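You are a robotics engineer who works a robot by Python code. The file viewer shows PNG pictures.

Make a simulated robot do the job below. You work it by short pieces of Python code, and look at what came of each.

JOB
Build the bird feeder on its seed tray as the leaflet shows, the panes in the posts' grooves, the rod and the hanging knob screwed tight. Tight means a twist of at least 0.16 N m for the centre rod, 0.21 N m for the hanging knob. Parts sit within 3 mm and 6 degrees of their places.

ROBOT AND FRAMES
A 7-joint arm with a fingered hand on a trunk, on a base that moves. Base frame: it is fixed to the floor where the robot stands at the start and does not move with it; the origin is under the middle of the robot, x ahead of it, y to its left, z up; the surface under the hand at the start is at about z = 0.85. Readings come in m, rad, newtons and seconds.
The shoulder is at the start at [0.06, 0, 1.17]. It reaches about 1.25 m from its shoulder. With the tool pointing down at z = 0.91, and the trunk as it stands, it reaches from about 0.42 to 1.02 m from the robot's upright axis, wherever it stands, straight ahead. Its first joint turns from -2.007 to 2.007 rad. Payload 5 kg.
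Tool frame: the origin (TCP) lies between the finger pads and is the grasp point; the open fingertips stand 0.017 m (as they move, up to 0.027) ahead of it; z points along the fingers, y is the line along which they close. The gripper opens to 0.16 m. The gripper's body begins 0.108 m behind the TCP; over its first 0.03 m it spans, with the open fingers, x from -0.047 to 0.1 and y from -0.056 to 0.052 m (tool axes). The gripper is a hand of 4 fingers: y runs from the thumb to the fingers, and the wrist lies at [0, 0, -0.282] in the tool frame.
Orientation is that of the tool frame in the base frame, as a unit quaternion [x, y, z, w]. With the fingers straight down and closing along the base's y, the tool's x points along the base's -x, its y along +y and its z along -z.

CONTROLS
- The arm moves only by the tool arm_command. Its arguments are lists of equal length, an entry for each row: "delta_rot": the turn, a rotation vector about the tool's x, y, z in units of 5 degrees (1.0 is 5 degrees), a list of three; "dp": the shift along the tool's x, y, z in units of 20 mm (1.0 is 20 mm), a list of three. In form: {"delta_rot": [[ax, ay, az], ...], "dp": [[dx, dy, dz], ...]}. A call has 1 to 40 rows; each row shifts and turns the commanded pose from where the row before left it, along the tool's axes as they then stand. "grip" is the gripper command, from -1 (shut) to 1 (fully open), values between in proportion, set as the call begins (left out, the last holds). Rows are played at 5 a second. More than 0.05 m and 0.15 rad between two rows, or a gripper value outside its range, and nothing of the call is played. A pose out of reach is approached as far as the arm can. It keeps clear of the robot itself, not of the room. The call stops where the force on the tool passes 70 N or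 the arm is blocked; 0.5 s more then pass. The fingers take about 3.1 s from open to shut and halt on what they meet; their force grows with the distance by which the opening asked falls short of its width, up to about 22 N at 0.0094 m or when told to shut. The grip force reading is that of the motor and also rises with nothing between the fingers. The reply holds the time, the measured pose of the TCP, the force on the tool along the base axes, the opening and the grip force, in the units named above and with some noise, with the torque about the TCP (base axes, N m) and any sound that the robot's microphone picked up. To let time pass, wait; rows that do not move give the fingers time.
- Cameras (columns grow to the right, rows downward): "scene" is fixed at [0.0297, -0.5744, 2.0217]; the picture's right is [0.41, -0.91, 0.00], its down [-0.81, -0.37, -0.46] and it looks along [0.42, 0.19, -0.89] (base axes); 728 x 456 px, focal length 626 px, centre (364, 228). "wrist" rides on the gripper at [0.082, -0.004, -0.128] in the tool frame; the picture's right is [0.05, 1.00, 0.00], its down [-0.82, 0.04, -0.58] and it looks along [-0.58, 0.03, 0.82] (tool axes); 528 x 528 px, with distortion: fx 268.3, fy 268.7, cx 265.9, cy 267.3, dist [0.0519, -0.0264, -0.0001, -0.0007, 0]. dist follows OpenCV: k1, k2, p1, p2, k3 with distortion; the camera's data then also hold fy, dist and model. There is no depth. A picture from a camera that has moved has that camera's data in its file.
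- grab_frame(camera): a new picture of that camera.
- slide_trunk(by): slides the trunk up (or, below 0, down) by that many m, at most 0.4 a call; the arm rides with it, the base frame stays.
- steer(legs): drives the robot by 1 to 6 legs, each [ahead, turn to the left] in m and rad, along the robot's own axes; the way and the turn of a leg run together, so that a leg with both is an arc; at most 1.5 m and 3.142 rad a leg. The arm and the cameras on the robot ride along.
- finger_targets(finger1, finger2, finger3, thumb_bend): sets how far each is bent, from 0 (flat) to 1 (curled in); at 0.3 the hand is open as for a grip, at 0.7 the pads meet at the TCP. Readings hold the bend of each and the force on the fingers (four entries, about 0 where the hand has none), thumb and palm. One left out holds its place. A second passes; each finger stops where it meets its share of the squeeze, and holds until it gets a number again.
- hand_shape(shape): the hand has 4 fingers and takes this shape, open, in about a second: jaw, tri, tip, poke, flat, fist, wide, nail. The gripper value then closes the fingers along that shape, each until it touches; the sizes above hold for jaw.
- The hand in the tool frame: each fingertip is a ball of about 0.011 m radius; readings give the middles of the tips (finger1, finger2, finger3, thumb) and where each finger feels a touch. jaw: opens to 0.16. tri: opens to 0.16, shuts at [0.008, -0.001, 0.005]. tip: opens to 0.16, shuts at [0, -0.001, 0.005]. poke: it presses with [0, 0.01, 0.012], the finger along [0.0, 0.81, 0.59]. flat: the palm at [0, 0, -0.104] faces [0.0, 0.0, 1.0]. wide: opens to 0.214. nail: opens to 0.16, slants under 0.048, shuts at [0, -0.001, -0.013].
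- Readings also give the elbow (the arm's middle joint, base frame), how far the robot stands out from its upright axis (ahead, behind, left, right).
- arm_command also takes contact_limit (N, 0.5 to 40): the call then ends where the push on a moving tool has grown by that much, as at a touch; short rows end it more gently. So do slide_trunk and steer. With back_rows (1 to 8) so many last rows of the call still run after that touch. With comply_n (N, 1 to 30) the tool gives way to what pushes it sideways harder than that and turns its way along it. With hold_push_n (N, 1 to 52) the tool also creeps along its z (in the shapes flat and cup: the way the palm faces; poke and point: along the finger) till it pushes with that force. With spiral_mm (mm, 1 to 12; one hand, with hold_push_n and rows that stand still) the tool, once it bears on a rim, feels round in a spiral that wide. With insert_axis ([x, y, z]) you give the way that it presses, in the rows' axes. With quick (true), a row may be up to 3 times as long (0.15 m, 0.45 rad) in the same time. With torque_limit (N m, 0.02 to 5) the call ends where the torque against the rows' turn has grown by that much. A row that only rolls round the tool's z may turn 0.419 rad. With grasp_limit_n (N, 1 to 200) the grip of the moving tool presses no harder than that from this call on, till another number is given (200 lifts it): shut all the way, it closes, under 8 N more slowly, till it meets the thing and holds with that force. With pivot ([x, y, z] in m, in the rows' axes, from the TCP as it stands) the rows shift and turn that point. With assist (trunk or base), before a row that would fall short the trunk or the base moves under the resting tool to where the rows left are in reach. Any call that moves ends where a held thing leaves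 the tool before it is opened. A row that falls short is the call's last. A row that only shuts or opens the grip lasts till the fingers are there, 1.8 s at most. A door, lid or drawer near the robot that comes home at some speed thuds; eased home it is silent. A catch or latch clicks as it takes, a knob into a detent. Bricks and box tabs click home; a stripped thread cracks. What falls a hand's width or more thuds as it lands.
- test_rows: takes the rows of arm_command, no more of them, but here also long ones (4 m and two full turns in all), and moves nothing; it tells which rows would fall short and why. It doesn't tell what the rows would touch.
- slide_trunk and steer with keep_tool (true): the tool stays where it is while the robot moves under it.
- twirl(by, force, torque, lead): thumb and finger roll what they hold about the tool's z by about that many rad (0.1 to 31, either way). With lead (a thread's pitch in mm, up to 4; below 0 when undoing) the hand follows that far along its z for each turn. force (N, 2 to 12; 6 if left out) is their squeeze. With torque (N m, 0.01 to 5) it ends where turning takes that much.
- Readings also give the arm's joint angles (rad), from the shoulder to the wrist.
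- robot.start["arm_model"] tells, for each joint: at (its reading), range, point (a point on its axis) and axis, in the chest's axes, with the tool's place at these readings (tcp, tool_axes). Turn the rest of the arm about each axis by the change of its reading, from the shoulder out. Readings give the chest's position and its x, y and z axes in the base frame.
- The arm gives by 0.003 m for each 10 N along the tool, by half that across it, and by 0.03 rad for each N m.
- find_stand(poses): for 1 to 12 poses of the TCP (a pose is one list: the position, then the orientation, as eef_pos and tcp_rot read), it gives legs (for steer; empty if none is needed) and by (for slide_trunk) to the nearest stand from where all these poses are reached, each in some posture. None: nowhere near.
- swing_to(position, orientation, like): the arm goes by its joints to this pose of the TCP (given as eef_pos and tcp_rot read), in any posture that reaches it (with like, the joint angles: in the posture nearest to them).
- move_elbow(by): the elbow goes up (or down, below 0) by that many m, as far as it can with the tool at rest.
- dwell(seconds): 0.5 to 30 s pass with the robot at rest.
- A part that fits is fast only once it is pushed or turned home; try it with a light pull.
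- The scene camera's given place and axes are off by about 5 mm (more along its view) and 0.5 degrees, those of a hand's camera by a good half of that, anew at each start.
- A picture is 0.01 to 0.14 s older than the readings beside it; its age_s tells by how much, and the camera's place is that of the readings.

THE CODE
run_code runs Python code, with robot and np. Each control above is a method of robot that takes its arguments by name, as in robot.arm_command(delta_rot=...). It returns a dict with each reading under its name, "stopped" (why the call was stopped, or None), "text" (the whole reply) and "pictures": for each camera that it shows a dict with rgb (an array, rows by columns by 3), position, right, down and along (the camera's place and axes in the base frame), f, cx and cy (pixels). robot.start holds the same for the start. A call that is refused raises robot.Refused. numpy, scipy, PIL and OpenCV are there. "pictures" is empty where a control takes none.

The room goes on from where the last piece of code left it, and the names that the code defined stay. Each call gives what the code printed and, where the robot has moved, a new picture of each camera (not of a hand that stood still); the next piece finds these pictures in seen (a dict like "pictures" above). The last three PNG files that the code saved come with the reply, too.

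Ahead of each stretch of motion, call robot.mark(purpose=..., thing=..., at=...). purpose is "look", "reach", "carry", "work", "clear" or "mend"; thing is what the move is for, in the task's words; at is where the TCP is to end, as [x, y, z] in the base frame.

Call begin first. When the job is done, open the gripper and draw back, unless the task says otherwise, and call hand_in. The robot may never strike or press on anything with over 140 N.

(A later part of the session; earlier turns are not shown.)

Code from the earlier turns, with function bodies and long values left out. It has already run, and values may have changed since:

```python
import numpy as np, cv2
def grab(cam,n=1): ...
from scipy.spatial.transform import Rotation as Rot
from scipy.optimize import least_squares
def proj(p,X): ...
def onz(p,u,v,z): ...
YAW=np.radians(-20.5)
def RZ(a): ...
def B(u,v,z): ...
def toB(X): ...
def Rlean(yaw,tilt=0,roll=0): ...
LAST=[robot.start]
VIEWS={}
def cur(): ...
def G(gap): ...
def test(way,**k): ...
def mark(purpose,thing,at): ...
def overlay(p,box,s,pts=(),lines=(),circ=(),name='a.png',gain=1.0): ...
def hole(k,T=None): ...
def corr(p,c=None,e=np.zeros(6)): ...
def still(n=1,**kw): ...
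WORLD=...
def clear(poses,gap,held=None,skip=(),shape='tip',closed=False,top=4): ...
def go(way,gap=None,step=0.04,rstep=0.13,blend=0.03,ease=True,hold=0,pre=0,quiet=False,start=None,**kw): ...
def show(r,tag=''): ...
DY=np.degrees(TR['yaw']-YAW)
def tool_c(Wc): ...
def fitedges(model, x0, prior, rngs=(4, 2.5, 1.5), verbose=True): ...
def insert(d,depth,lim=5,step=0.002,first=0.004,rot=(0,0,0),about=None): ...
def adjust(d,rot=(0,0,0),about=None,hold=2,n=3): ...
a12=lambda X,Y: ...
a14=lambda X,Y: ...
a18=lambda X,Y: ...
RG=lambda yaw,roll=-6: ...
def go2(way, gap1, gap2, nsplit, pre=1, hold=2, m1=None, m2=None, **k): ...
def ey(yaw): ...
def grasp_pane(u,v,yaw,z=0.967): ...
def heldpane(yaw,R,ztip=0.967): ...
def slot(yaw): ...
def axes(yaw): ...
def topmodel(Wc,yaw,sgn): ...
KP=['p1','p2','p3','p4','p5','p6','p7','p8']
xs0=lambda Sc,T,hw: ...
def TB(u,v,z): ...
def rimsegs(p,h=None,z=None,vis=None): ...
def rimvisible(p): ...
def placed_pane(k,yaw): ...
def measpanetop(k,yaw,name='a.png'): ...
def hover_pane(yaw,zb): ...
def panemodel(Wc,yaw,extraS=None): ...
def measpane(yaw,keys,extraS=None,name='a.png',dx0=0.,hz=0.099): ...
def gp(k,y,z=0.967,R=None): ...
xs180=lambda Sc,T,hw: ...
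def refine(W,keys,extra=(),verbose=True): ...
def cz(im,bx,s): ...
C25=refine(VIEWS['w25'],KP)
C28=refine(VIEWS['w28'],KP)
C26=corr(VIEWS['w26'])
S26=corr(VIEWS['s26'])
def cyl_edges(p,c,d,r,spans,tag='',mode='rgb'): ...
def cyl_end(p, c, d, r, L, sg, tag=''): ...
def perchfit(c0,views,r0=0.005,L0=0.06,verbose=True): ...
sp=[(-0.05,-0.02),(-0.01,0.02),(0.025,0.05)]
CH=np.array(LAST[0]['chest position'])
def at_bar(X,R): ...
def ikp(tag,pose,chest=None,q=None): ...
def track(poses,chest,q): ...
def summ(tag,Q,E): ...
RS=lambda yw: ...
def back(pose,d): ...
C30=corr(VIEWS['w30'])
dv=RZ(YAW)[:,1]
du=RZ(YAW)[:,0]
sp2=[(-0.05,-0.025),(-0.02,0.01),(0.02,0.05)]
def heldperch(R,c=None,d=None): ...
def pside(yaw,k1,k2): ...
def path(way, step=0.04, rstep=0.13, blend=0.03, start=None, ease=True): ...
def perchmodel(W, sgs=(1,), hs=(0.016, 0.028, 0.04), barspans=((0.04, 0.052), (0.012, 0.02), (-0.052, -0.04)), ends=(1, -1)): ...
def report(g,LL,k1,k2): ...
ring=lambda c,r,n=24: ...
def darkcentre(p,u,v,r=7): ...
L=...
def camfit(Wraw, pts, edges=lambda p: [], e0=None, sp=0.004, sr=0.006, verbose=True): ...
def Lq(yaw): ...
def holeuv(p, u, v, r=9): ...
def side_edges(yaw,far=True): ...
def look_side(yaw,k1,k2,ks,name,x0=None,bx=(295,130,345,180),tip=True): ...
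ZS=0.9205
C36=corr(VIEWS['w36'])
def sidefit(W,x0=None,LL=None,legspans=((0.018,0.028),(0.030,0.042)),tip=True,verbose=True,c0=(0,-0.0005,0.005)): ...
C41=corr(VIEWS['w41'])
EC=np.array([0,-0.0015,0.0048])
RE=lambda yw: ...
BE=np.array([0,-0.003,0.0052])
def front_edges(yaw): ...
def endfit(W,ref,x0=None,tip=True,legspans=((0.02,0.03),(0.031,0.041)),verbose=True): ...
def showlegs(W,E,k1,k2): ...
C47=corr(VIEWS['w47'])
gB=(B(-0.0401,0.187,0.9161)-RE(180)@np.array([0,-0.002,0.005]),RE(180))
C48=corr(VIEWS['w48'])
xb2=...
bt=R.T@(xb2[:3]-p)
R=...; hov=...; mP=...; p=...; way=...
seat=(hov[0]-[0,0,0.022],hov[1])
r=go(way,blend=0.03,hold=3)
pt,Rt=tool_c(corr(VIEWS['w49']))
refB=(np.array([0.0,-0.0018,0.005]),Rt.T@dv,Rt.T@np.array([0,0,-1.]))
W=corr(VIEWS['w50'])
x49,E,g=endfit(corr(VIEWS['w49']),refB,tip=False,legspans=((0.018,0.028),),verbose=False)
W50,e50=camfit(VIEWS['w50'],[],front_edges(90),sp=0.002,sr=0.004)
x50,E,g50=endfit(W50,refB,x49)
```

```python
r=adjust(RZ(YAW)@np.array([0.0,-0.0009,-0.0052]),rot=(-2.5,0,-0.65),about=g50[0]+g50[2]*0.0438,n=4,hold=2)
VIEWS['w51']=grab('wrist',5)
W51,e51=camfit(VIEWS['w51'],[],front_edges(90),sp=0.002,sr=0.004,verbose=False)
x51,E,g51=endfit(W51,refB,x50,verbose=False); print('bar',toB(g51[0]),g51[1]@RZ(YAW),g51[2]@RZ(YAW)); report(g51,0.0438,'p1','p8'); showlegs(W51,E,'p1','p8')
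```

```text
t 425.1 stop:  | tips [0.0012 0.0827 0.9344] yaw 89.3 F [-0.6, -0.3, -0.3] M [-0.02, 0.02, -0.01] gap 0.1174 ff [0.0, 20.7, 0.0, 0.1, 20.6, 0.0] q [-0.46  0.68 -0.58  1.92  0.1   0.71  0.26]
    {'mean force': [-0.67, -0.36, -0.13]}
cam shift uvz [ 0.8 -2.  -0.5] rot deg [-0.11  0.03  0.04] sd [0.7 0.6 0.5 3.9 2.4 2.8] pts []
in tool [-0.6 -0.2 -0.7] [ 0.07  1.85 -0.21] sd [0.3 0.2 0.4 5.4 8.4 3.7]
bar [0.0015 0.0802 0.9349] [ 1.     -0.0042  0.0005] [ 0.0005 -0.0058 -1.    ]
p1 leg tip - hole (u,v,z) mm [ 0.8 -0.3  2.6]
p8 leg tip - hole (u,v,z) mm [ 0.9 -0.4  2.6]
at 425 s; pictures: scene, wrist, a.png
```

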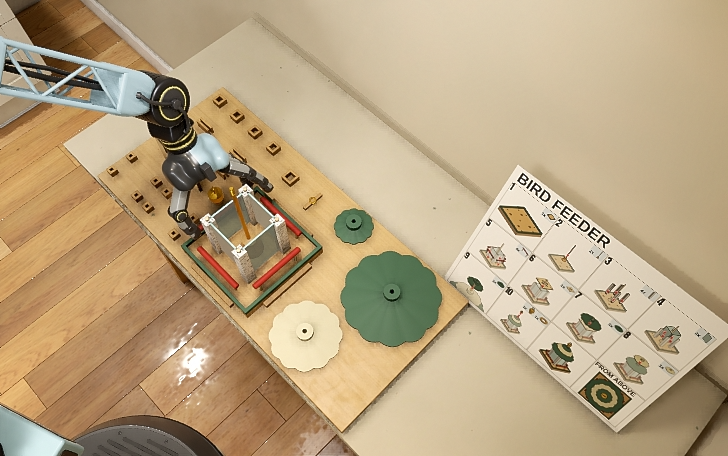

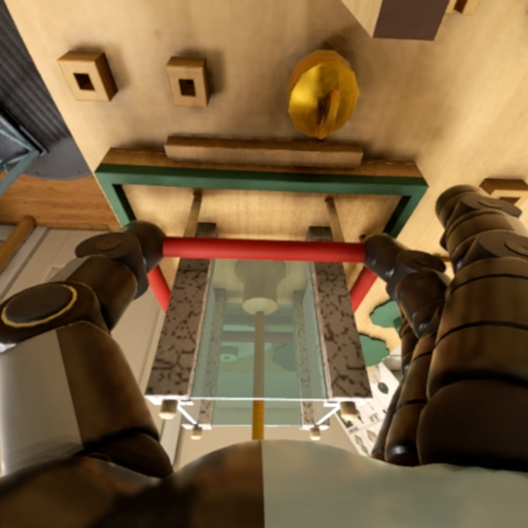

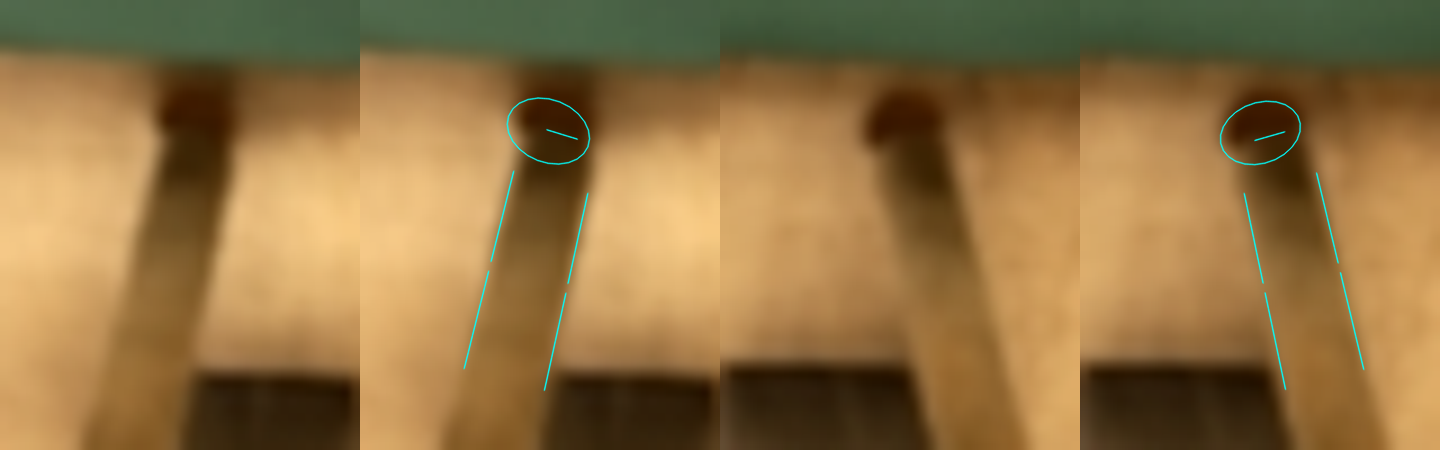

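```python
mark('carry','perch',np.r_[mP[:2],0.924])
r=insert(RZ(YAW)@np.array([-0.0005,0.0008,0]),0.018,lim=2.5,step=0.0015,first=0.0006); print(r.get('touch'))
VIEWS['w52']=grab('wrist',4)
W52,e52=camfit(VIEWS['w52'],[],front_edges(90),sp=0.002,sr=0.004,verbose=False)
x52,E,g52=endfit(W52,refB,x51,tip=False,legspans=((0.018,0.028),),verbose=False); print('bar',toB(g52[0]),g52[1]@RZ(YAW),g52[2]@RZ(YAW)); report(g52,0.0438,'p1','p8'); showlegs(W52,E,'p1','p8')
```

```text
t 428.9 stop: stopped in row 15: the force on the tool changed by as much as was ask | tips [0.0025 0.083  0.9188] yaw 89.4 F [-0.5, -0.3, 0.6] M [-0.03, -0.04, 0.0] gap 0.1173 ff [0.0, 20.6, 0.1, 0.1, 21.1, 0.1] q [-0.46  0.71 -0.57  1.92  0.11  0.69  0.26]
[None, [-0.0003, 0.0563, 0.0072], None, [0.0002, -0.06, 0.0041]]
cam shift uvz [-0.6 -1.5 -0.4] rot deg [-0.12  0.08 -0.04] sd [0.7 0.5 0.5 3.7 2.4 3. ] pts []
in tool [-0.2 -0.2 -1.3] [ 0.12  1.23 -0.13] sd [ 0.5  0.2  0.8  5.6 31.1  3.8]
bar [0.0012 0.0814 0.92  ] [ 1.     -0.0061 -0.0014] [-0.0015 -0.0169 -0.9999]
p1 leg tip - hole (u,v,z) mm [  0.4   0.4 -12.4]
p8 leg tip - hole (u,v,z) mm [  0.5   0.5 -12.3]
at 429 s; pictures: scene, wrist, a.png
```

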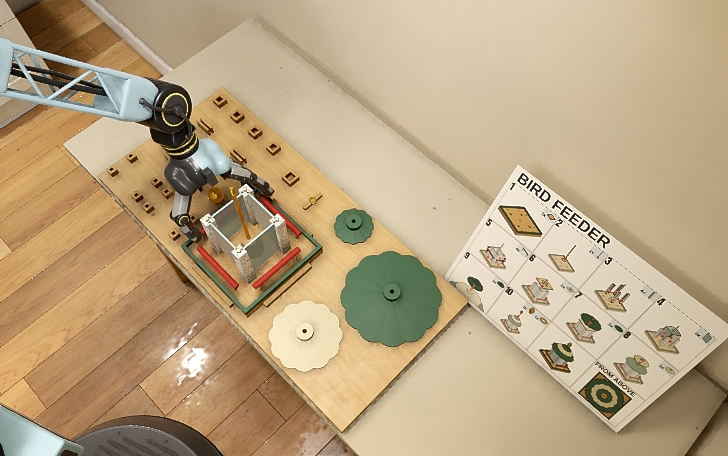

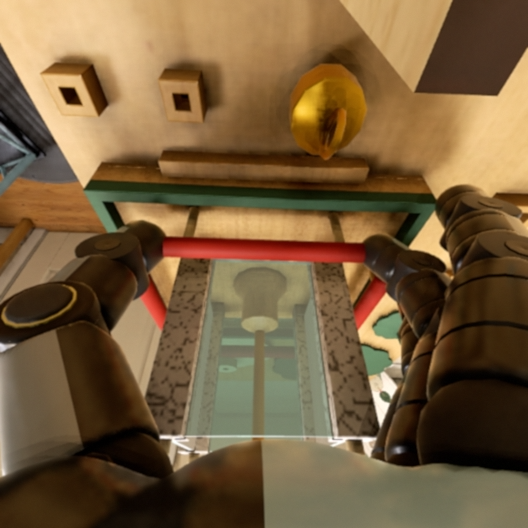

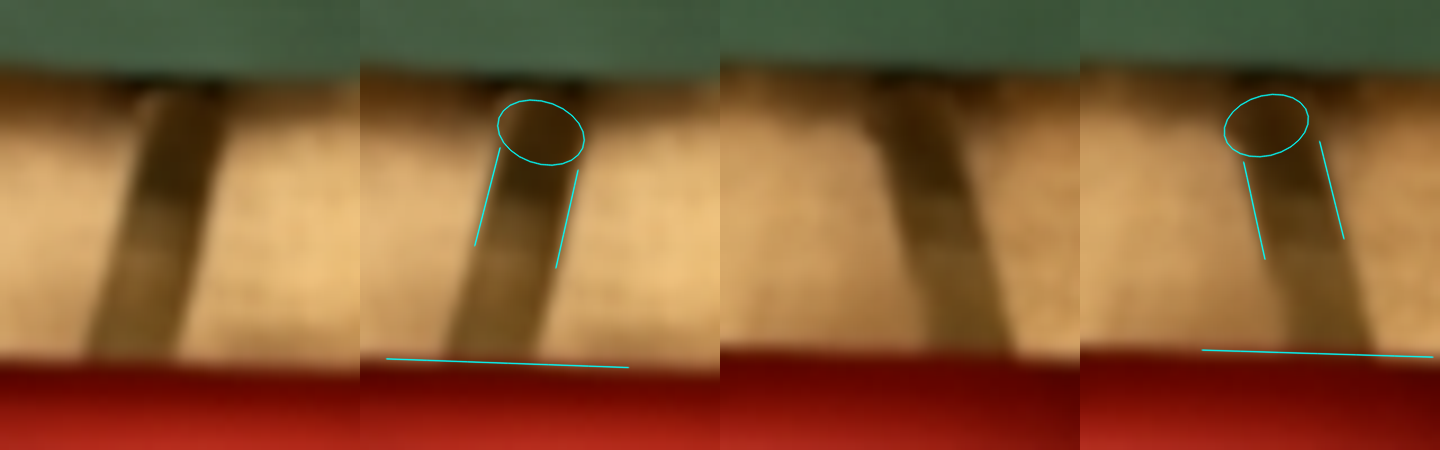

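```python
WORLD['perP']=(0,0.0802,0.0575,0.0058,ZS-0.0058,ZS+0.0058)
C37=corr(VIEWS['w37']); C49=corr(VIEWS['w49'])
def plategeo(x):
    Rp=RZ(YAW)@Rot.from_rotvec(x[3:6]).as_matrix(); c=x[:3]
    return lambda n,a,b: c+Rp@np.array([n,a,b])     # n along u (thickness), a along v, b up
def platemodel(x):
    P=plategeo(x); h,t=x[6],x[7]; E=[]
    for p in (C41,C47,C49):
        E+=[(p,P(-t,-h,-0.03),P(-t,-h,0.05),'rgb',0.3,'L'),(p,P(-t,-0.05,h),P(-t,0.02,h),'rgb',0.3,'T')]
    E+=[(C41,P(-t,h,0.03),P(-t,h,0.055),'rgb',0.3,'R')]
    for p in (C30,C36,C37):
        E+=[(p,P(-t,h,-0.02),P(-t,h,0.04),'rgb',0.3,'R')]
    for p in (C36,C37): E+=[(p,P(t,0.0,h),P(t,0.05,h),'rgb',0.3,'Tb')]
    for p in (C26,): E+=[(p,P(t,-0.05,h),P(t,0.05,h),'rgb',0.3,'T+'),(p,P(-t,-0.05,h),P(-t,-0.03,h),'rgb',0.5,'T-'),(p,P(t,-h,0.0),P(t,-h,0.05),'rgb',0.3,'L'),(p,P(t,h,0.0),P(t,h,0.05),'rgb',0.3,'R')]
    E+=[(W52,P(t,-h+0.002,h),P(t,-h+0.005,h),'rgb',3,'c+'),(W52,P(-t,-h+0.002,h),P(-t,-h+0.005,h),'rgb',3,'c-')][:0]
    return E
x0=np.r_[B(0.0155,0.2505,0.931),0,0,0,0.062,0.004]
xp,sd=fitedges(platemodel,x0,lambda x:(x-x0)/[.01,.01,.01,.02,.03,.02,.003,.002],rngs=(4,3,2))
print(toB(xp[:3]),np.degrees(xp[3:6]),xp[6:],np.round(sd*1000,2))
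P=plategeo(xp); h,t=xp[6:]
Lp=[[P(s*t,a*h,b*h) for a,b in ((1,1),(1,-1),(-1,-1),(-1,1),(1,1))] for s in (1,-1)]
cir=lambda n,a,b,r:[P(n,a+r*np.cos(q),b+r*np.sin(q)) for q in np.linspace(0,2*np.pi,17)]
Lh=[cir(-t,a*0.045,b*0.045,0.004) for a in (1,-1) for b in (1,-1)]+[cir(-t,0,0,0.0045)]
overlay(C37,(0,0,270,280),4,lines=Lp+Lh,name='a.png'); overlay(C47,(250,220,440,400),6,lines=Lp+Lh,name='b.png'); overlay(W52,(300,0,528,130),4,lines=Lp,name='c.png');
```

```text
edges [('L', -0.6), ('T', -0.4), ('L', 0.1), ('T', 2.1), ('L', 0.2), ('T', -0.2), ('R', -0.2), ('R', 0.6), ('R', 0.6), ('R', -1.2), ('Tb', 0.5), ('Tb', -0.2), ('T+', -0.0), ('T-', -0.0), ('L', 0.0), ('R', 0.1)]
[0.018  0.2493 0.9313] [-2.5723 -2.0804 -1.7582] [0.0639 0.0039] [0.59 0.22 0.21 4.91 9.14 5.05 0.16 0.15]
Traceback (most recent call last):
  File "code152", line 25, in <module>
    overlay(C37,(0,0,270,280),4,lines=Lp+Lh,name='a.png'); overlay(C47,(250,220,440,400),6,lines=Lp+Lh,name='b.png'); overlay(W52,(300,0,528,130),4,lines=Lp,name='c.png');
                                                                                                                      ~~~~~~~^^^^^^^^^^^^^^^^^^^^^^^^^^^^^^^^^^^^^^^^^^^^^
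  File "code10", line 17, in overlay
    for k in range(6): cv2.line(im,f(a+(b-a)*k/6),f(a+(b-a)*(k+1)/6),(0,255,255),1,cv2.LINE_AA,4)
                       ~~~~~~~~^^^^^^^^^^^^^^^^^^^^^^^^^^^^^^^^^^^^^^^^^^^^^^^^^^^^^^^^^^^^^^^^^^
cv2.error: OpenCV(4.12.0) :-1: error: (-5:Bad argument) in function 'line'
> Overload resolution failed:
>  - Can't parse 'pt2'. Sequence item with index 0 has a wrong type
>  - Can't parse 'pt2'. Sequence item with index 0 has a wrong type
at 429 s; pictures: a.png, b.png
```

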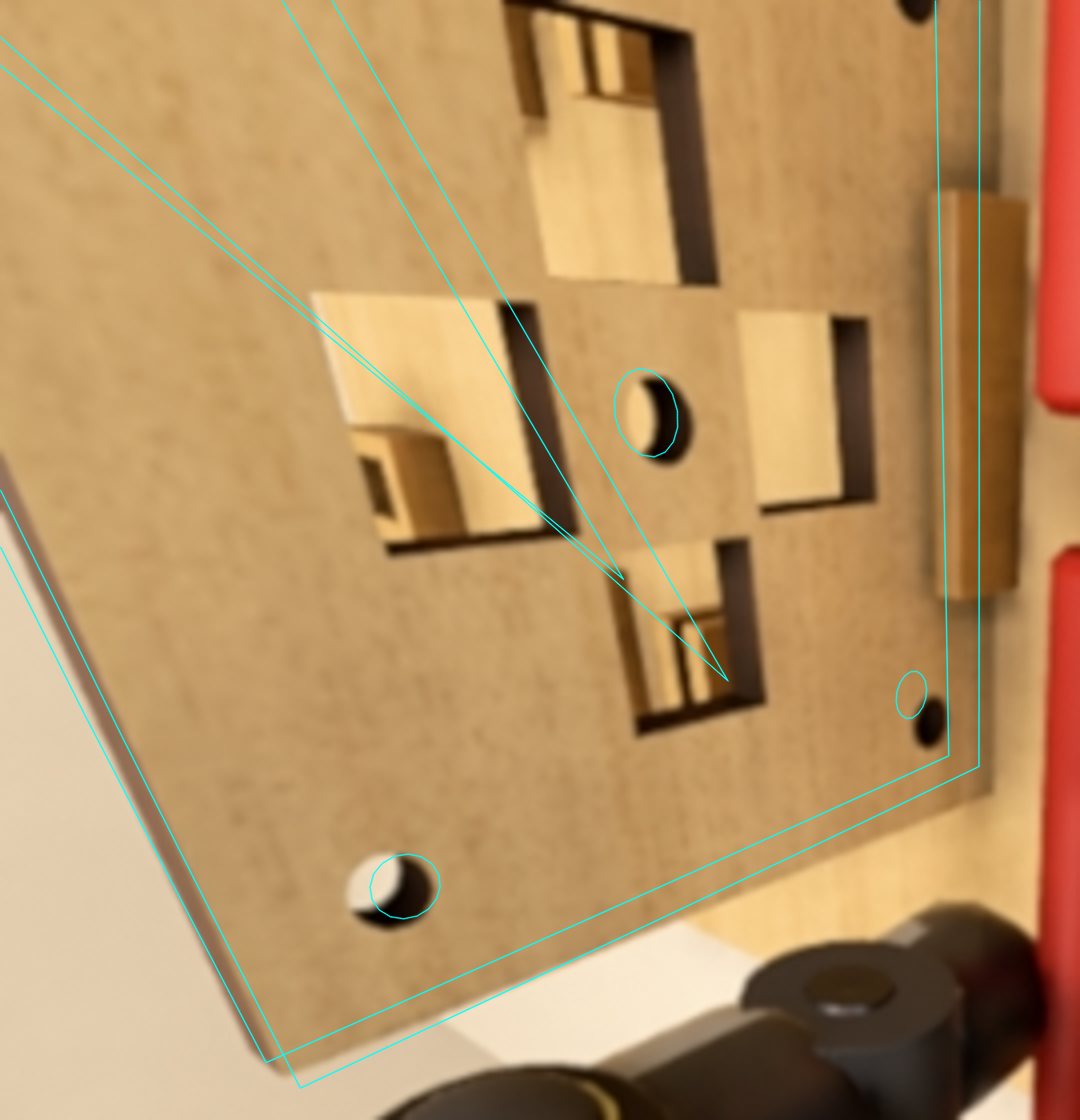

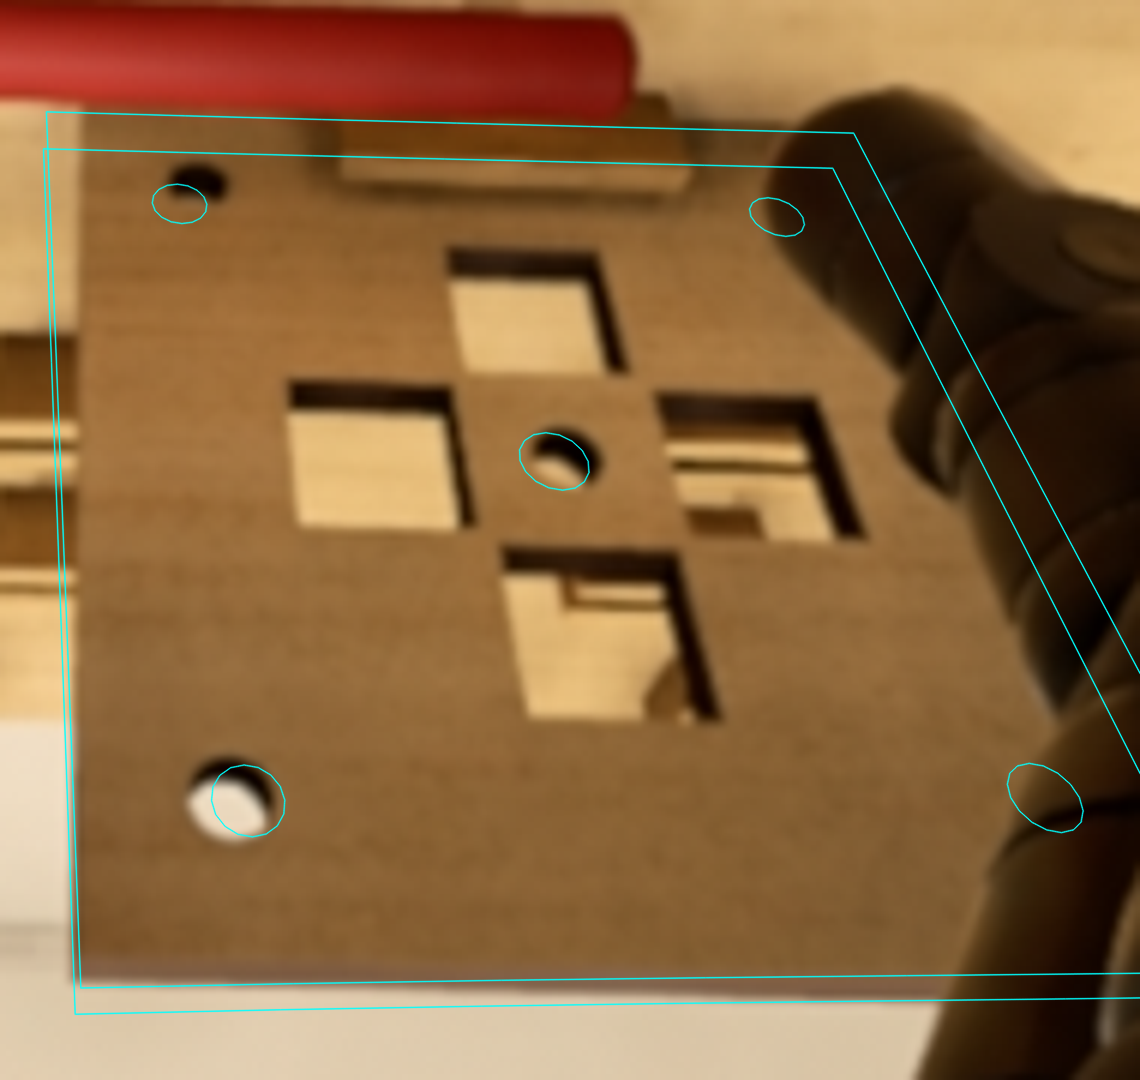

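```python
def pl_pts(x):
    h,w,a,b,o=x[6:11]
    A={'c':(0,0),'h++':(o,o),'h+-':(o,-o),'h-+':(-o,o),'h--':(-o,-o),'k++':(h,h),'k+-':(h,-h),'k-+':(-h,h)}
    A.update({'t1':(-w,b),'t2':(-w,a),'t3':(w,a),'t4':(w,b),'b1':(-w,-a),'b2':(-w,-b),'b3':(w,-b),'b4':(w,-a),'p1':(a,w),'p2':(a,-w),'p3':(b,-w),'p4':(b,w),'m1':(-b,-w),'m2':(-a,-w),'m3':(-a,w),'m4':(-b,w)})
    return A
o37={'c':(661,420),'h++':(389,890),'h+-':(929,722),'k++':(287,1075),'k+-':(992,795),'t1':(311,293),'t2':(537,302),'t3':(579,533),'t4':(387,557),'b1':(737,309),'b2':(868,318),'b3':(877,500),'b4':(761,517),'p1':(607,553),'p2':(750,537),'p3':(766,703),'p4':(638,737),'m1':(693,34),'m2':(720,287),'m3':(547,276)}
o47={'c':(567,457),'h-+':(231,799),'h--':(197,184),'b2':(446,246),'b3':(598,252),'b4':(630,374),'b1':(466,372),'m1':(287,379),'m2':(452,385),'m3':(476,528),'m4':(299,526),'p2':(655,393),'p3':(817,397),'p4':(868,541),'p1':(693,541),'t2':(499,546),'t3':(680,552),'t4':(724,722),'t1':(529,717),'k-+':(72,955)}
OB=[(C37,k,np.array(v)/4) for k,v in o37.items()]+[(C47,k,np.array(v)/6+[250,220]) for k,v in o47.items()]
def f(x):
    P=plategeo(x); A=pl_pts(x); out=[]
    cs={id(C37):corr(C37,None,np.r_[x[11:17]]),id(C47):corr(C47,None,x[17:23])}
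    for p,k,uv in OB: out.append((proj(cs[id(p)],P(0,*A[k]))-uv)/0.3)
    return np.concatenate(out+[x[11:23]/np.tile([.001]*3+[.003]*3,2),[(x[10]-0.045)/0.0001]])
s=least_squares(f,np.r_[B(0.0115,0.2505,0.931),0,0,0,0.062,0.011,0.013,0.035,0.045,np.zeros(12)],x_scale=0.001,loss='soft_l1'); xp=s.x
print('face',toB(xp[:3]),np.degrees(xp[3:6]),xp[6:11],np.round(xp[11:]*1000,1),np.std(s.fun[:80])*0.3)
P=plategeo(xp); h=xp[6]
Lp=[[P(n,a*h,b*h) for a,b in ((1,1),(1,-1),(-1,-1),(-1,1),(1,1))] for n in (0,0.006)]
cir=lambda n,a,b,r:[P(n,a+r*np.cos(q),b+r*np.sin(q)) for q in np.linspace(0,2*np.pi,17)]
Lh=[cir(0,a*0.045,b*0.045,0.004) for a in (1,-1) for b in (1,-1)]+[cir(0,0,0,0.0045)]
overlay(C26,(290,0,390,250),4,lines=Lp,name='a.png'); overlay(C41,(250,260,440,410),6,lines=Lp+Lh,name='b.png')
for uv in [(417,93),(497,95)]: print(toB(onz(W52,*uv,P(0,0,h)[2])))
```

```text
face [0.0104 0.2497 0.9325] [0.1252 0.0423 0.2097] [0.0618 0.0109 0.0132 0.0349 0.045 ] [-0.2  0.   0.5  0.5 -0.9 -0.7  0.2 -0.  -0.5 -0.6  1.   0.6] 0.34250057358401453
[0.0108 0.189  0.9943]
[0.0182 0.1892 0.9943]
at 429 s; pictures: a.png, b.png
```

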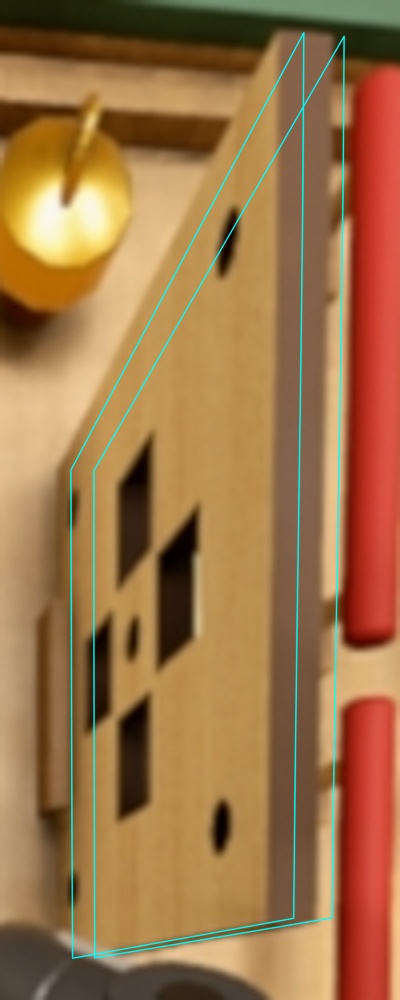

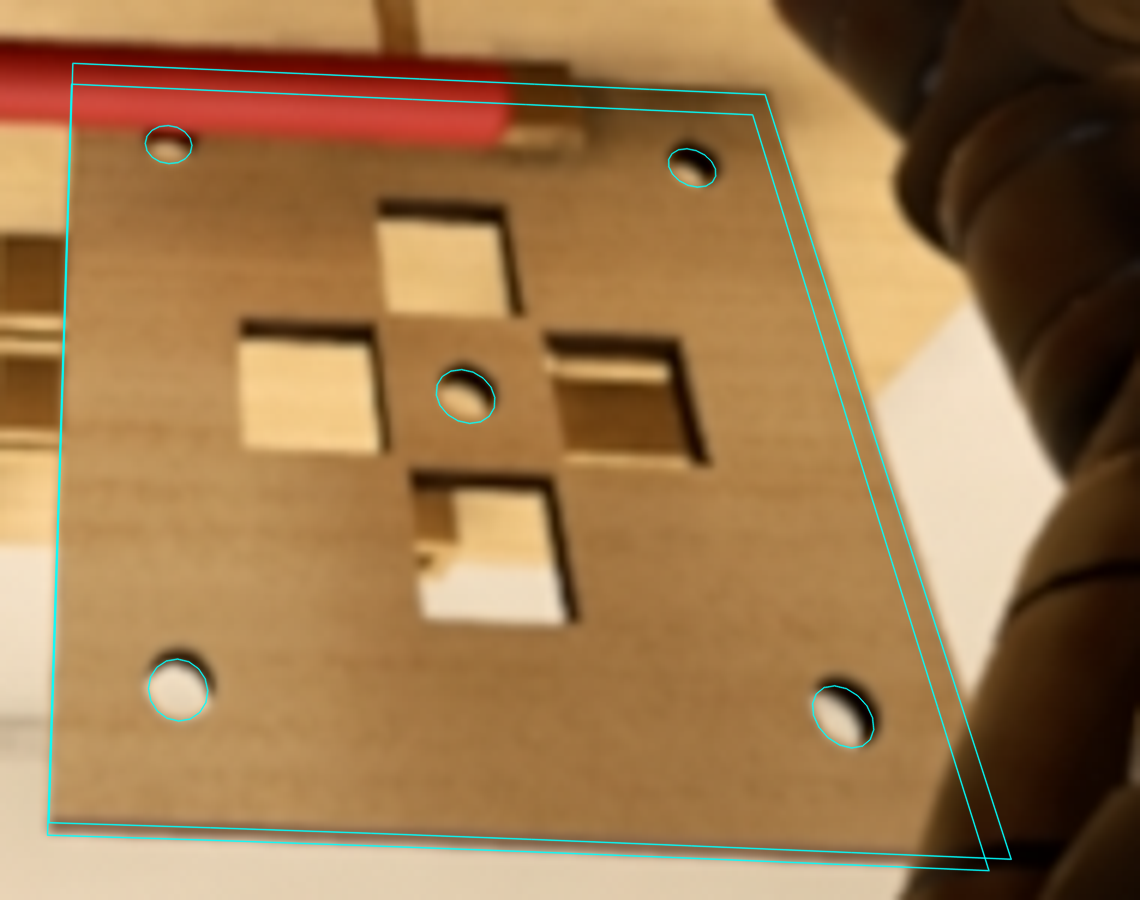

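```python
PLC=B(0.0150,0.2500,0.932); WORLD['ceil']=(0.015,0.25,0.004,0.062,0.87,0.994)
for k in list(WORLD):
    if k.startswith('blk'): pass
WORLD['ring']=(0.0247,0.1445,0.004,0.011,0.9,0.923)
WORLD['holders']=(0.13,0.25,0.07,0.12,0.87,0.886)
p,R=cur(); q0=np.array(LAST[0]['joint angles']); GH=0.012
for yw,yp in ((180,180),(0,90)):
    Rg=Rlean(yw,55,-0.9); g=(PLC+[0,0,GH]-Rg@EC,Rg); print('yaw',yw)
    clear([back(g,0.06),g],0.14,shape='tip',top=6); clear([g,g],0.118,shape='tip',closed=True,top=4,skip=('ceil',))
    s=-1 if yw==180 else 1
    way=[(p+[0,0.0,0.09]+0.015*dv,R),(B(s*0.05,0.17,1.08),Rlean((90+yw)/2,25,0)),back(g,0.09),g]
    P=path(way,step=0.05,rstep=0.15); Q,E=track(P,CH,q0); summ(' to pick',Q,E); print(test(way)['text'][:150])
    Rq=Rlean(yp,-35,-0.9); way2=[(g[0]+[0,0,0.08],Rg),(B(0.015,0.15,1.15),Rlean((yw+yp)/2,0,0)),(B(0,0,1.14),Rq),(B(0,0,1.013),Rq)]
    P=path(way2,step=0.05,rstep=0.15,start=g); Q,E=track(P,CH,Q[-1]); summ(' to place',Q,E); print(test(way+way2,step=0.08,rstep=0.25)['text'][:150])
```

```text
yaw 180
clearance: [('ceil', 'thumb', 8, 1.0), ('ceil', 'finger', 8, 1.0), ('ring', 'thumb', 14, 1.0), ('ceil', 'idle', 28, 1.0), ('knob', 'thumb', 29, 1.0), ('blkD1', 'idle', 37, 1.0)] rows 1
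clearance: [('ring', 'thumb', 22, 0.0), ('knob', 'thumb', 32, 0.0), ('blkD1', 'idle', 35, 0.0), ('board', 'idle', 42, 0.0)] rows 1
 to pick err 0.000 margin 0.15 j4 min|j6| 0.50 travel [0.5 0.7 0.5 0.7 2.5 0.7 1.5] end [-0.49  0.64 -0.16  2.29 -2.37  0.74  1.48]
every row is in reach
fingertips at the last pose, as now bent (base frame): [[0.549, 0.179, 0.919], [0.557, 0.143, 0.942], [0.581, 0.167, 0.968], [0.
 to place err 0.000 margin 0.26 j4 min|j6| 0.32 travel [0.9 0.8 0.9 0.9 2.3 1.9 2.9] end [ 0.38  0.74  0.15  1.55 -0.02  1.46 -1.44]
every row is in reach
fingertips at the last pose, as now bent (base frame): [[0.44, -0.049, 1.026], [0.451, -0.086, 1.007], [0.487, -0.066, 0.993], [
yaw 0
clearance: [('ceil', 'thumb', 8, 1.0), ('ceil', 'finger', 8, 1.0), ('ring', 'idle', 9, 1.0), ('knob', 'idle', 14, 1.0), ('ring', 'finger', 15, 1.0), ('ceil', 'idle', 28, 1.0)] rows 1
clearance: [('ring', 'idle', -3, 0.0), ('knob', 'idle', 7, 0.0), ('ring', 'finger', 21, 0.0), ('knob', 'finger', 32, 0.0)] rows 1
 to pick err 0.154 margin 0.00 j6 min|j6| 0.69 travel [0.6 0.9 1.  1.4 0.7 1.5 1.8] end [0.16 1.2  0.37 0.98 0.05 1.88 2.05]
would fall short: row 15, 16 (row 15: joint 6 at its end (1 is at the shoulder); short by 0.008 m and 0.052 rad; another posture of the arm reaches th
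 to place err 0.000 margin 0.08 j6 min|j6| 0.85 travel [0.7 1.2 0.2 1.  1.1 1.4 2.7] end [ 0.71  0.51  0.22  2.01  0.69  0.85 -0.68]
would fall short: row 9, 10 (row 9: joint 6 at its end (1 is at the shoulder); short by 0.032 m and 0.227 rad; another posture of the arm reaches the
at 429 s; pictures: scene, wrist
```

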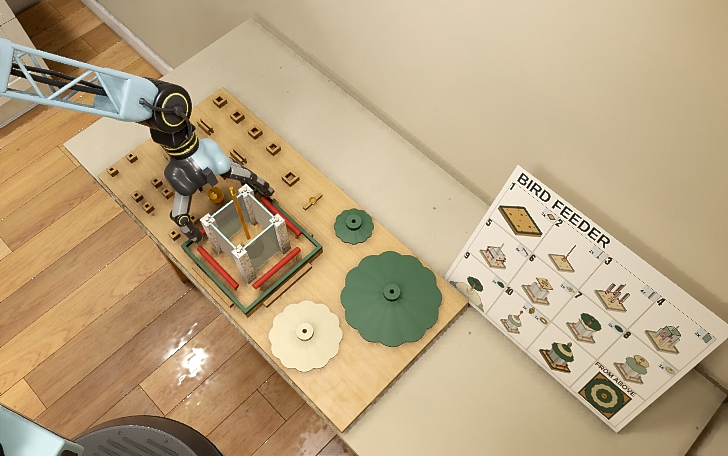

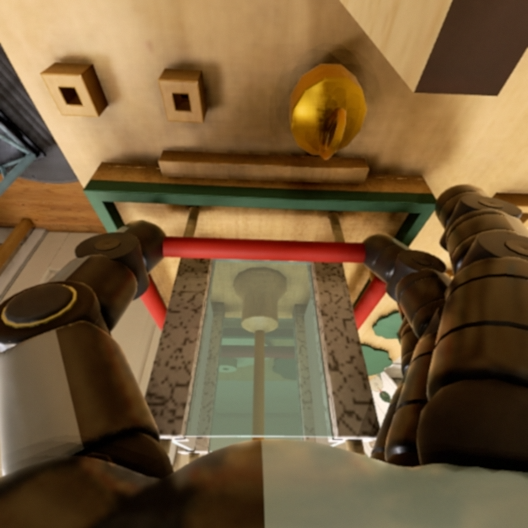

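```python
GH=0.006; ECP=np.array([0,-0.002,0.005]); Rg=Rlean(180,55,-0.9); gP=(PLC+[0,0,GH]-Rg@ECP,Rg)
way=[(p+[0,0.0,0.04]+0.008*dv,R,0.02),(p+[0,0.0,0.115]+0.03*dv-0.01*du,R),(B(-0.075,0.17,1.06),Rlean(135,28,0)),back(gP,0.09),back(gP,0.028)+(0.025,)]
P=path(way,rstep=0.11); clear(P,0.14,shape='tip',top=8); print(test(way,rstep=0.11)['text'][:100]); Q,E=track(P,CH,q0); summ('',Q,E); print(np.round(abs(np.diff(Q,axis=0)).max(0),2))
clear([back(gP,0.028),gP],0.14,shape='tip',top=5)
```

```text
clearance: [('perP', 'thumb', 10, 0.0), ('rim3', 'thumb', 12, 0.0), ('rim1', 'finger', 13, 0.0), ('ceil', 'cam', 13, 0.0), ('rim3', 'finger', 13, 0.0), ('perU', 'finger', 14, 0.0), ('P4', 'idle', 14, 0.0), ('rim2', 'thumb', 15, 0.0)] rows 25
every row is in reach
fingertips at the last pose, as now bent (base frame): [[0.528, 0.186, 0.929],
 err 0.000 margin 0.15 j4 min|j6| 0.56 travel [0.4 0.7 0.5 0.6 2.4 0.7 1.3] end [-0.48  0.6  -0.11  2.34 -2.33  0.77  1.45]
[0.04 0.05 0.04 0.04 0.22 0.07 0.16]
clearance: [('ceil', 'thumb', 8, 1.0), ('ceil', 'finger', 8, 0.75), ('ring', 'thumb', 10, 1.0), ('knob', 'thumb', 23, 1.0), ('ceil', 'idle', 27, 1.0)] rows 1
at 429 s; pictures: scene, wrist
```

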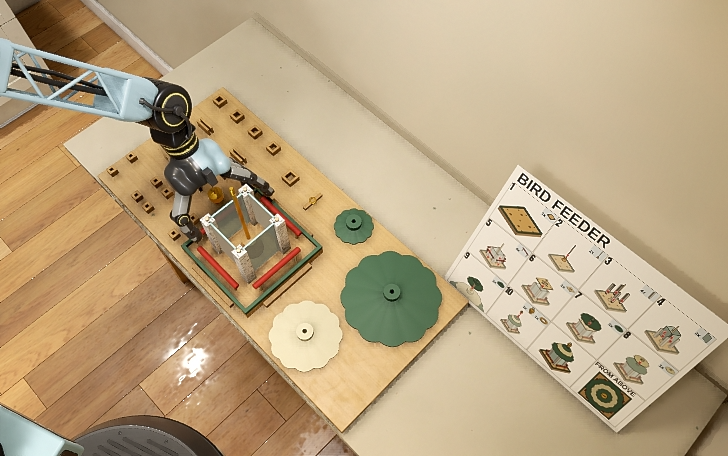

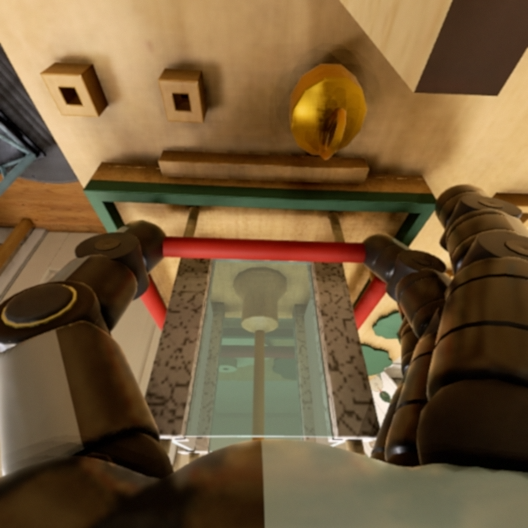

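```python
mark('clear','perch',way[1][0])
r=still(1,grip=G(0.138)); print(r['finger_gap'],r.get('touch'))
mark('reach','ceiling plate',gP[0])
r=go(way,rstep=0.11,hold=3); print(r['fingertips'])
VIEWS['w53']=grab('wrist',4); C53=corr(VIEWS['w53'])
WIN=dict(w=0.0109,a=0.0132,b=0.0349,h=0.062)
def winlines(P,n=0):
    w,a,b=WIN['w'],WIN['a'],WIN['b']; out=[]
    for k in range(4):
        c,s=np.cos(k*np.pi/2),np.sin(k*np.pi/2); q=[(a,-w),(b,-w),(b,w),(a,w),(a,-w)]; out.append([P(n,c*x-s*y,s*x+c*y) for x,y in q])
    return out
P=plategeo(xp)
overlay(C53,(130,100,410,380),4,lines=Lp+Lh+winlines(P));
```

```text
0.1377 None
 t 436.8 stop:  | tips [-0.0077  0.2498  0.9515] yaw -179.9 F [-0.3, -0.2, 0.4] M [0.02, 0.03, 0.01] gap 0.1373 ff [0.0, 0.1, 0.1, 0.0, 0.0, 0.0] q [-1.41  1.31 -1.28  2.34 -0.56 -0.52  0.3 ]
    {'mean force': [-0.05, 0.22, -0.35]}
[[0.0302, 0.1241, -0.0155], [0.0002, 0.0788, 0.0061], [-0.0302, 0.1251, -0.0155], [-0.0001, -0.082, 0.0032]]
at 437 s; pictures: scene, wrist, a.png
```

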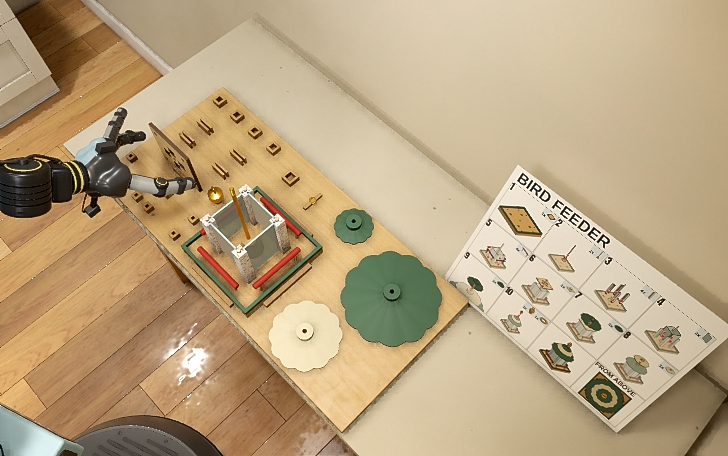

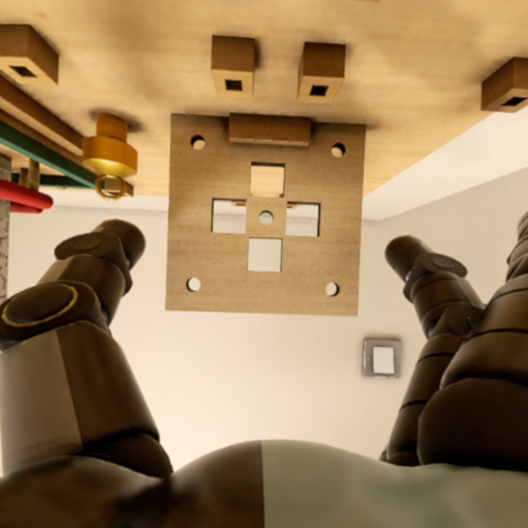

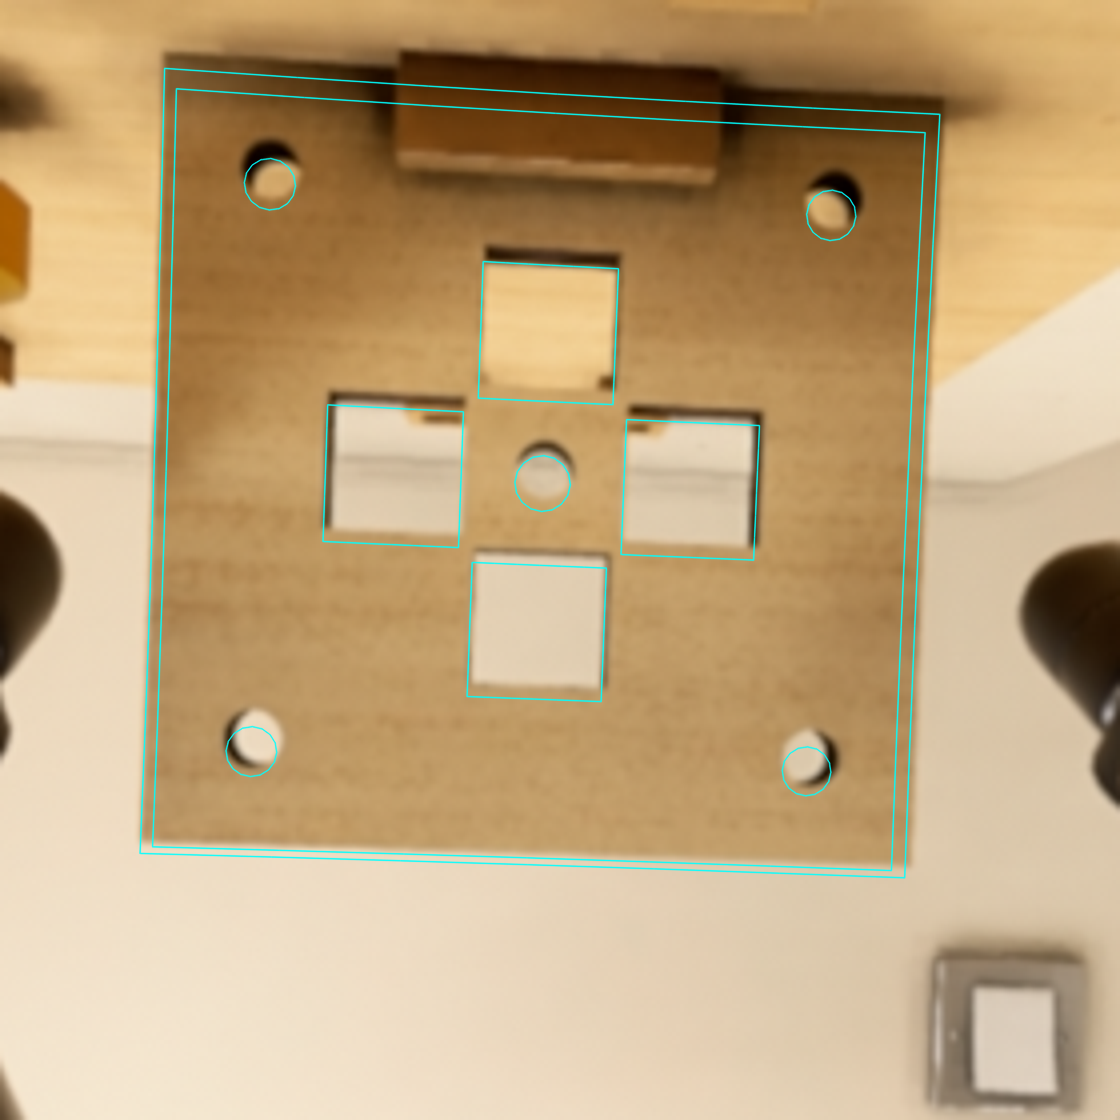

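```python
print({k:v for k,v in LAST[0].items() if 'chest p' in k or 'elbow' in k or 'stands' in k})
def platefit(W,c0,R0,outer=((0,1),(0,-1),(1,1),(1,-1)),wins=(0,1,2,3),verbose=True,rngs=(4,2,1.5),ospans=((-0.058,-0.03),(0.03,0.058))):
    # face towards the camera: centre c0, axes R0 = [n (into the plate), a, b]
    def geo(x):
        Rp=Rot.from_rotvec(x[3:6]).as_matrix()@R0; return (lambda n,a,b: c0+x[:3]+Rp@np.array([n,a,b])),Rp
    def m(x):
        P,Rp=geo(x); h=WIN['h']; E=[]; cam_=Rp.T@(W['position']-P(0,0,0))
        for ax,sg in outer:
            for t0,t1 in ospans:
                A=[0,0];Bq=[0,0];A[ax]=Bq[ax]=sg*h;A[1-ax]=t0;Bq[1-ax]=t1; E.append((W,P(0,*A),P(0,*Bq),'rgb',0.25,'o%d%+d'%(ax,sg)))
        w,a,b=WIN['w'],WIN['a'],WIN['b']
        for k in wins:
            c,s=np.cos(k*np.pi/2),np.sin(k*np.pi/2); T=lambda x_,y_:np.array([c*x_-s*y_,s*x_+c*y_])
            for A,Bq,nin in ((T(a,-w*.7),T(a,w*.7),T(1,0)),(T(b,-w*.7),T(b,w*.7),T(-1,0)),(T(a+.003,w),T(b-.003,w),T(0,-1)),(T(a+.003,-w),T(b-.003,-w),T(0,1))):
                if nin@(cam_[1:]-A)<-0.003: E.append((W,P(0,*A),P(0,*Bq),'rgb',0.3,'w%d'%k))   # wall hidden: clean edge
        return E
    x,sd=fitedges(m,np.zeros(6),lambda x:x/([0.01]*3+[0.05]*3),rngs=rngs,verbose=verbose); P,Rp=geo(x); print('face',toB(P(0,0,0)),'turn',np.round(np.degrees(x[3:]@RZ(YAW)),2),'sd',np.round(sd*1000,1)); return P,Rp,m(x)
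P53,Rp53,E=platefit(C53,xp[:3]+[0,0,-0.002],RZ(YAW))
p,R=tool_c(C53); print('mid plate in tool',R.T@(P53(0.004,0,GH)-p),R.T@Rp53[:,1])
overlay(C53,(130,100,410,380),3,lines=[[e[1],e[2]] for e in E]);
```

```text
{'elbow': [-0.0141, 0.4731, 1.2894], 'stands out': [0.763, 0.31, 0.567, 0.35], 'chest position': [-0.1906, 0.0007, 1.1719]}
edges [('o0+1', 0.1), ('o0+1', -0.1), ('o0-1', -0.0), ('o0-1', 0.1), ('o1+1', -0.1), ('o1+1', -0.0), ('o1-1', -0.1), ('o1-1', -0.0), ('w0', 0.3), ('w0', 0.1), ('w2', 0.3), ('w2', -0.3), ('w3', 0.1)]
face [0.0098 0.25   0.9304] turn [0.04 0.05 0.22] sd [0.2 0.1 0.1 2.  3.9 4.5]
mid plate in tool [ 0.0001 -0.0016  0.0313] [0.0007 1.     0.0067]
at 437 s; pictures: a.png
```

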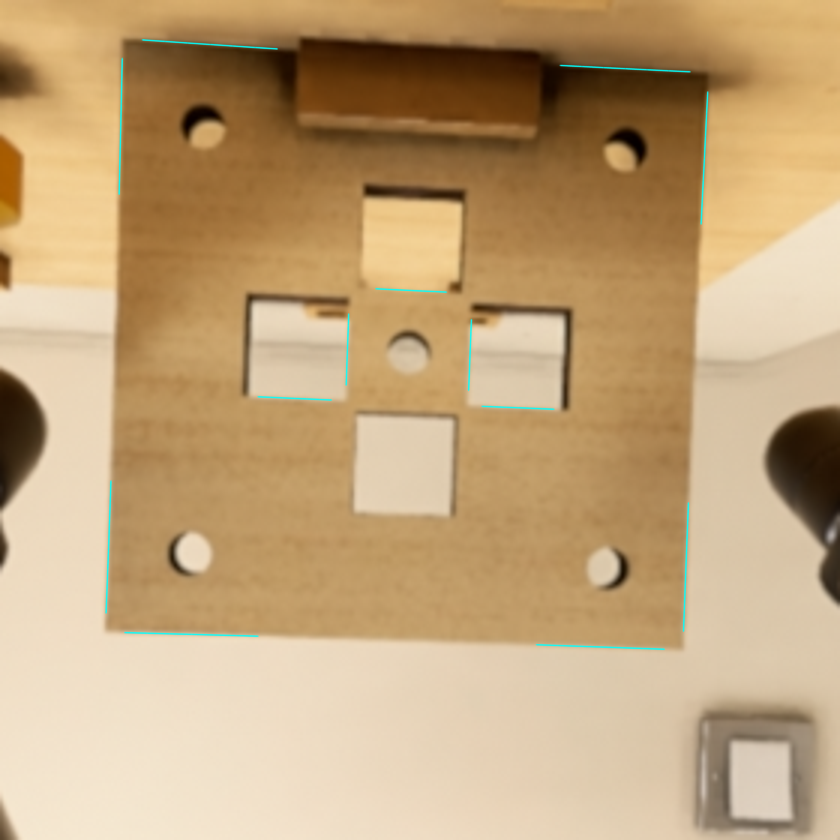

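```python
p,R=cur(); Rg2=R@Rot.from_euler('x',-0.4,degrees=True).as_matrix(); X=P53(0.0043,0,GH); gP=(X-Rg2@ECP,Rg2)
mark('reach','ceiling plate',gP[0])
r=go([gP],step=0.012,contact_limit=5,hold=1)
VIEWS['w54']=grab('wrist',3); C54=corr(VIEWS['w54'])
P54,Rp54,E=platefit(C54,P53(0,0,0),Rp53,verbose=False,ospans=((-0.058,-0.03),(0.035,0.058)))
p,R=tool_c(C54); ft=np.array(r['fingertips']); tt=[Rp54.T@(p+R@ft[i]-P54(0.0043,0,0)) for i in (1,3)]; print('tips in plate frame (n,a,b)',tt)
if not r['stopped'] and max(abs(t[0]) for t in tt)<0.0016:
    r=still(1,grip=-1); show(r); print(r.get('touch'),r['fingertips'])
```

```text
t 438.4 stop:  | tips [0.0129 0.2508 0.9388] yaw -179.6 F [0.6, 0.1, -0.3] M [0.0, -0.04, -0.06] gap 0.1373 ff [0.1, 0.0, 0.0, 0.0, 0.0, 0.0] q [-1.36  1.34 -1.26  2.29 -0.54 -0.55  0.3 ]
face [0.0087 0.2491 0.9321] turn [ 0.08  0.02 -0.04] sd [0.1 0.1 0.1 1.7 3.1 3.7]
tips in plate frame (n,a,b) [array([-0.0004,  0.082 ,  0.0063]), array([-0.0006, -0.0788,  0.0076])]
 t 440.2 stop:  | tips [0.0128 0.2505 0.9392] yaw -179.6 F [-1.5, -0.8, -0.6] M [-0.01, -0.01, -0.02] gap 0.1156 ff [0.1, 22.2, 0.0, 0.1, 22.7, 0.1] q [-1.36  1.34 -1.27  2.29 -0.54 -0.55  0.3 ]
    {'mean force': [0.06, -0.19, 0.17]}
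[None, [0.0007, 0.0589, 0.0062], None, [-0.0005, -0.0646, 0.0044]] [[0.0299, 0.1107, -0.0029], [0.0001, 0.0659, 0.0067], [-0.0303, 0.11, -0.0033], [0.0004, -0.0741, 0.0046]]
at 440 s; pictures: scene, wrist
```

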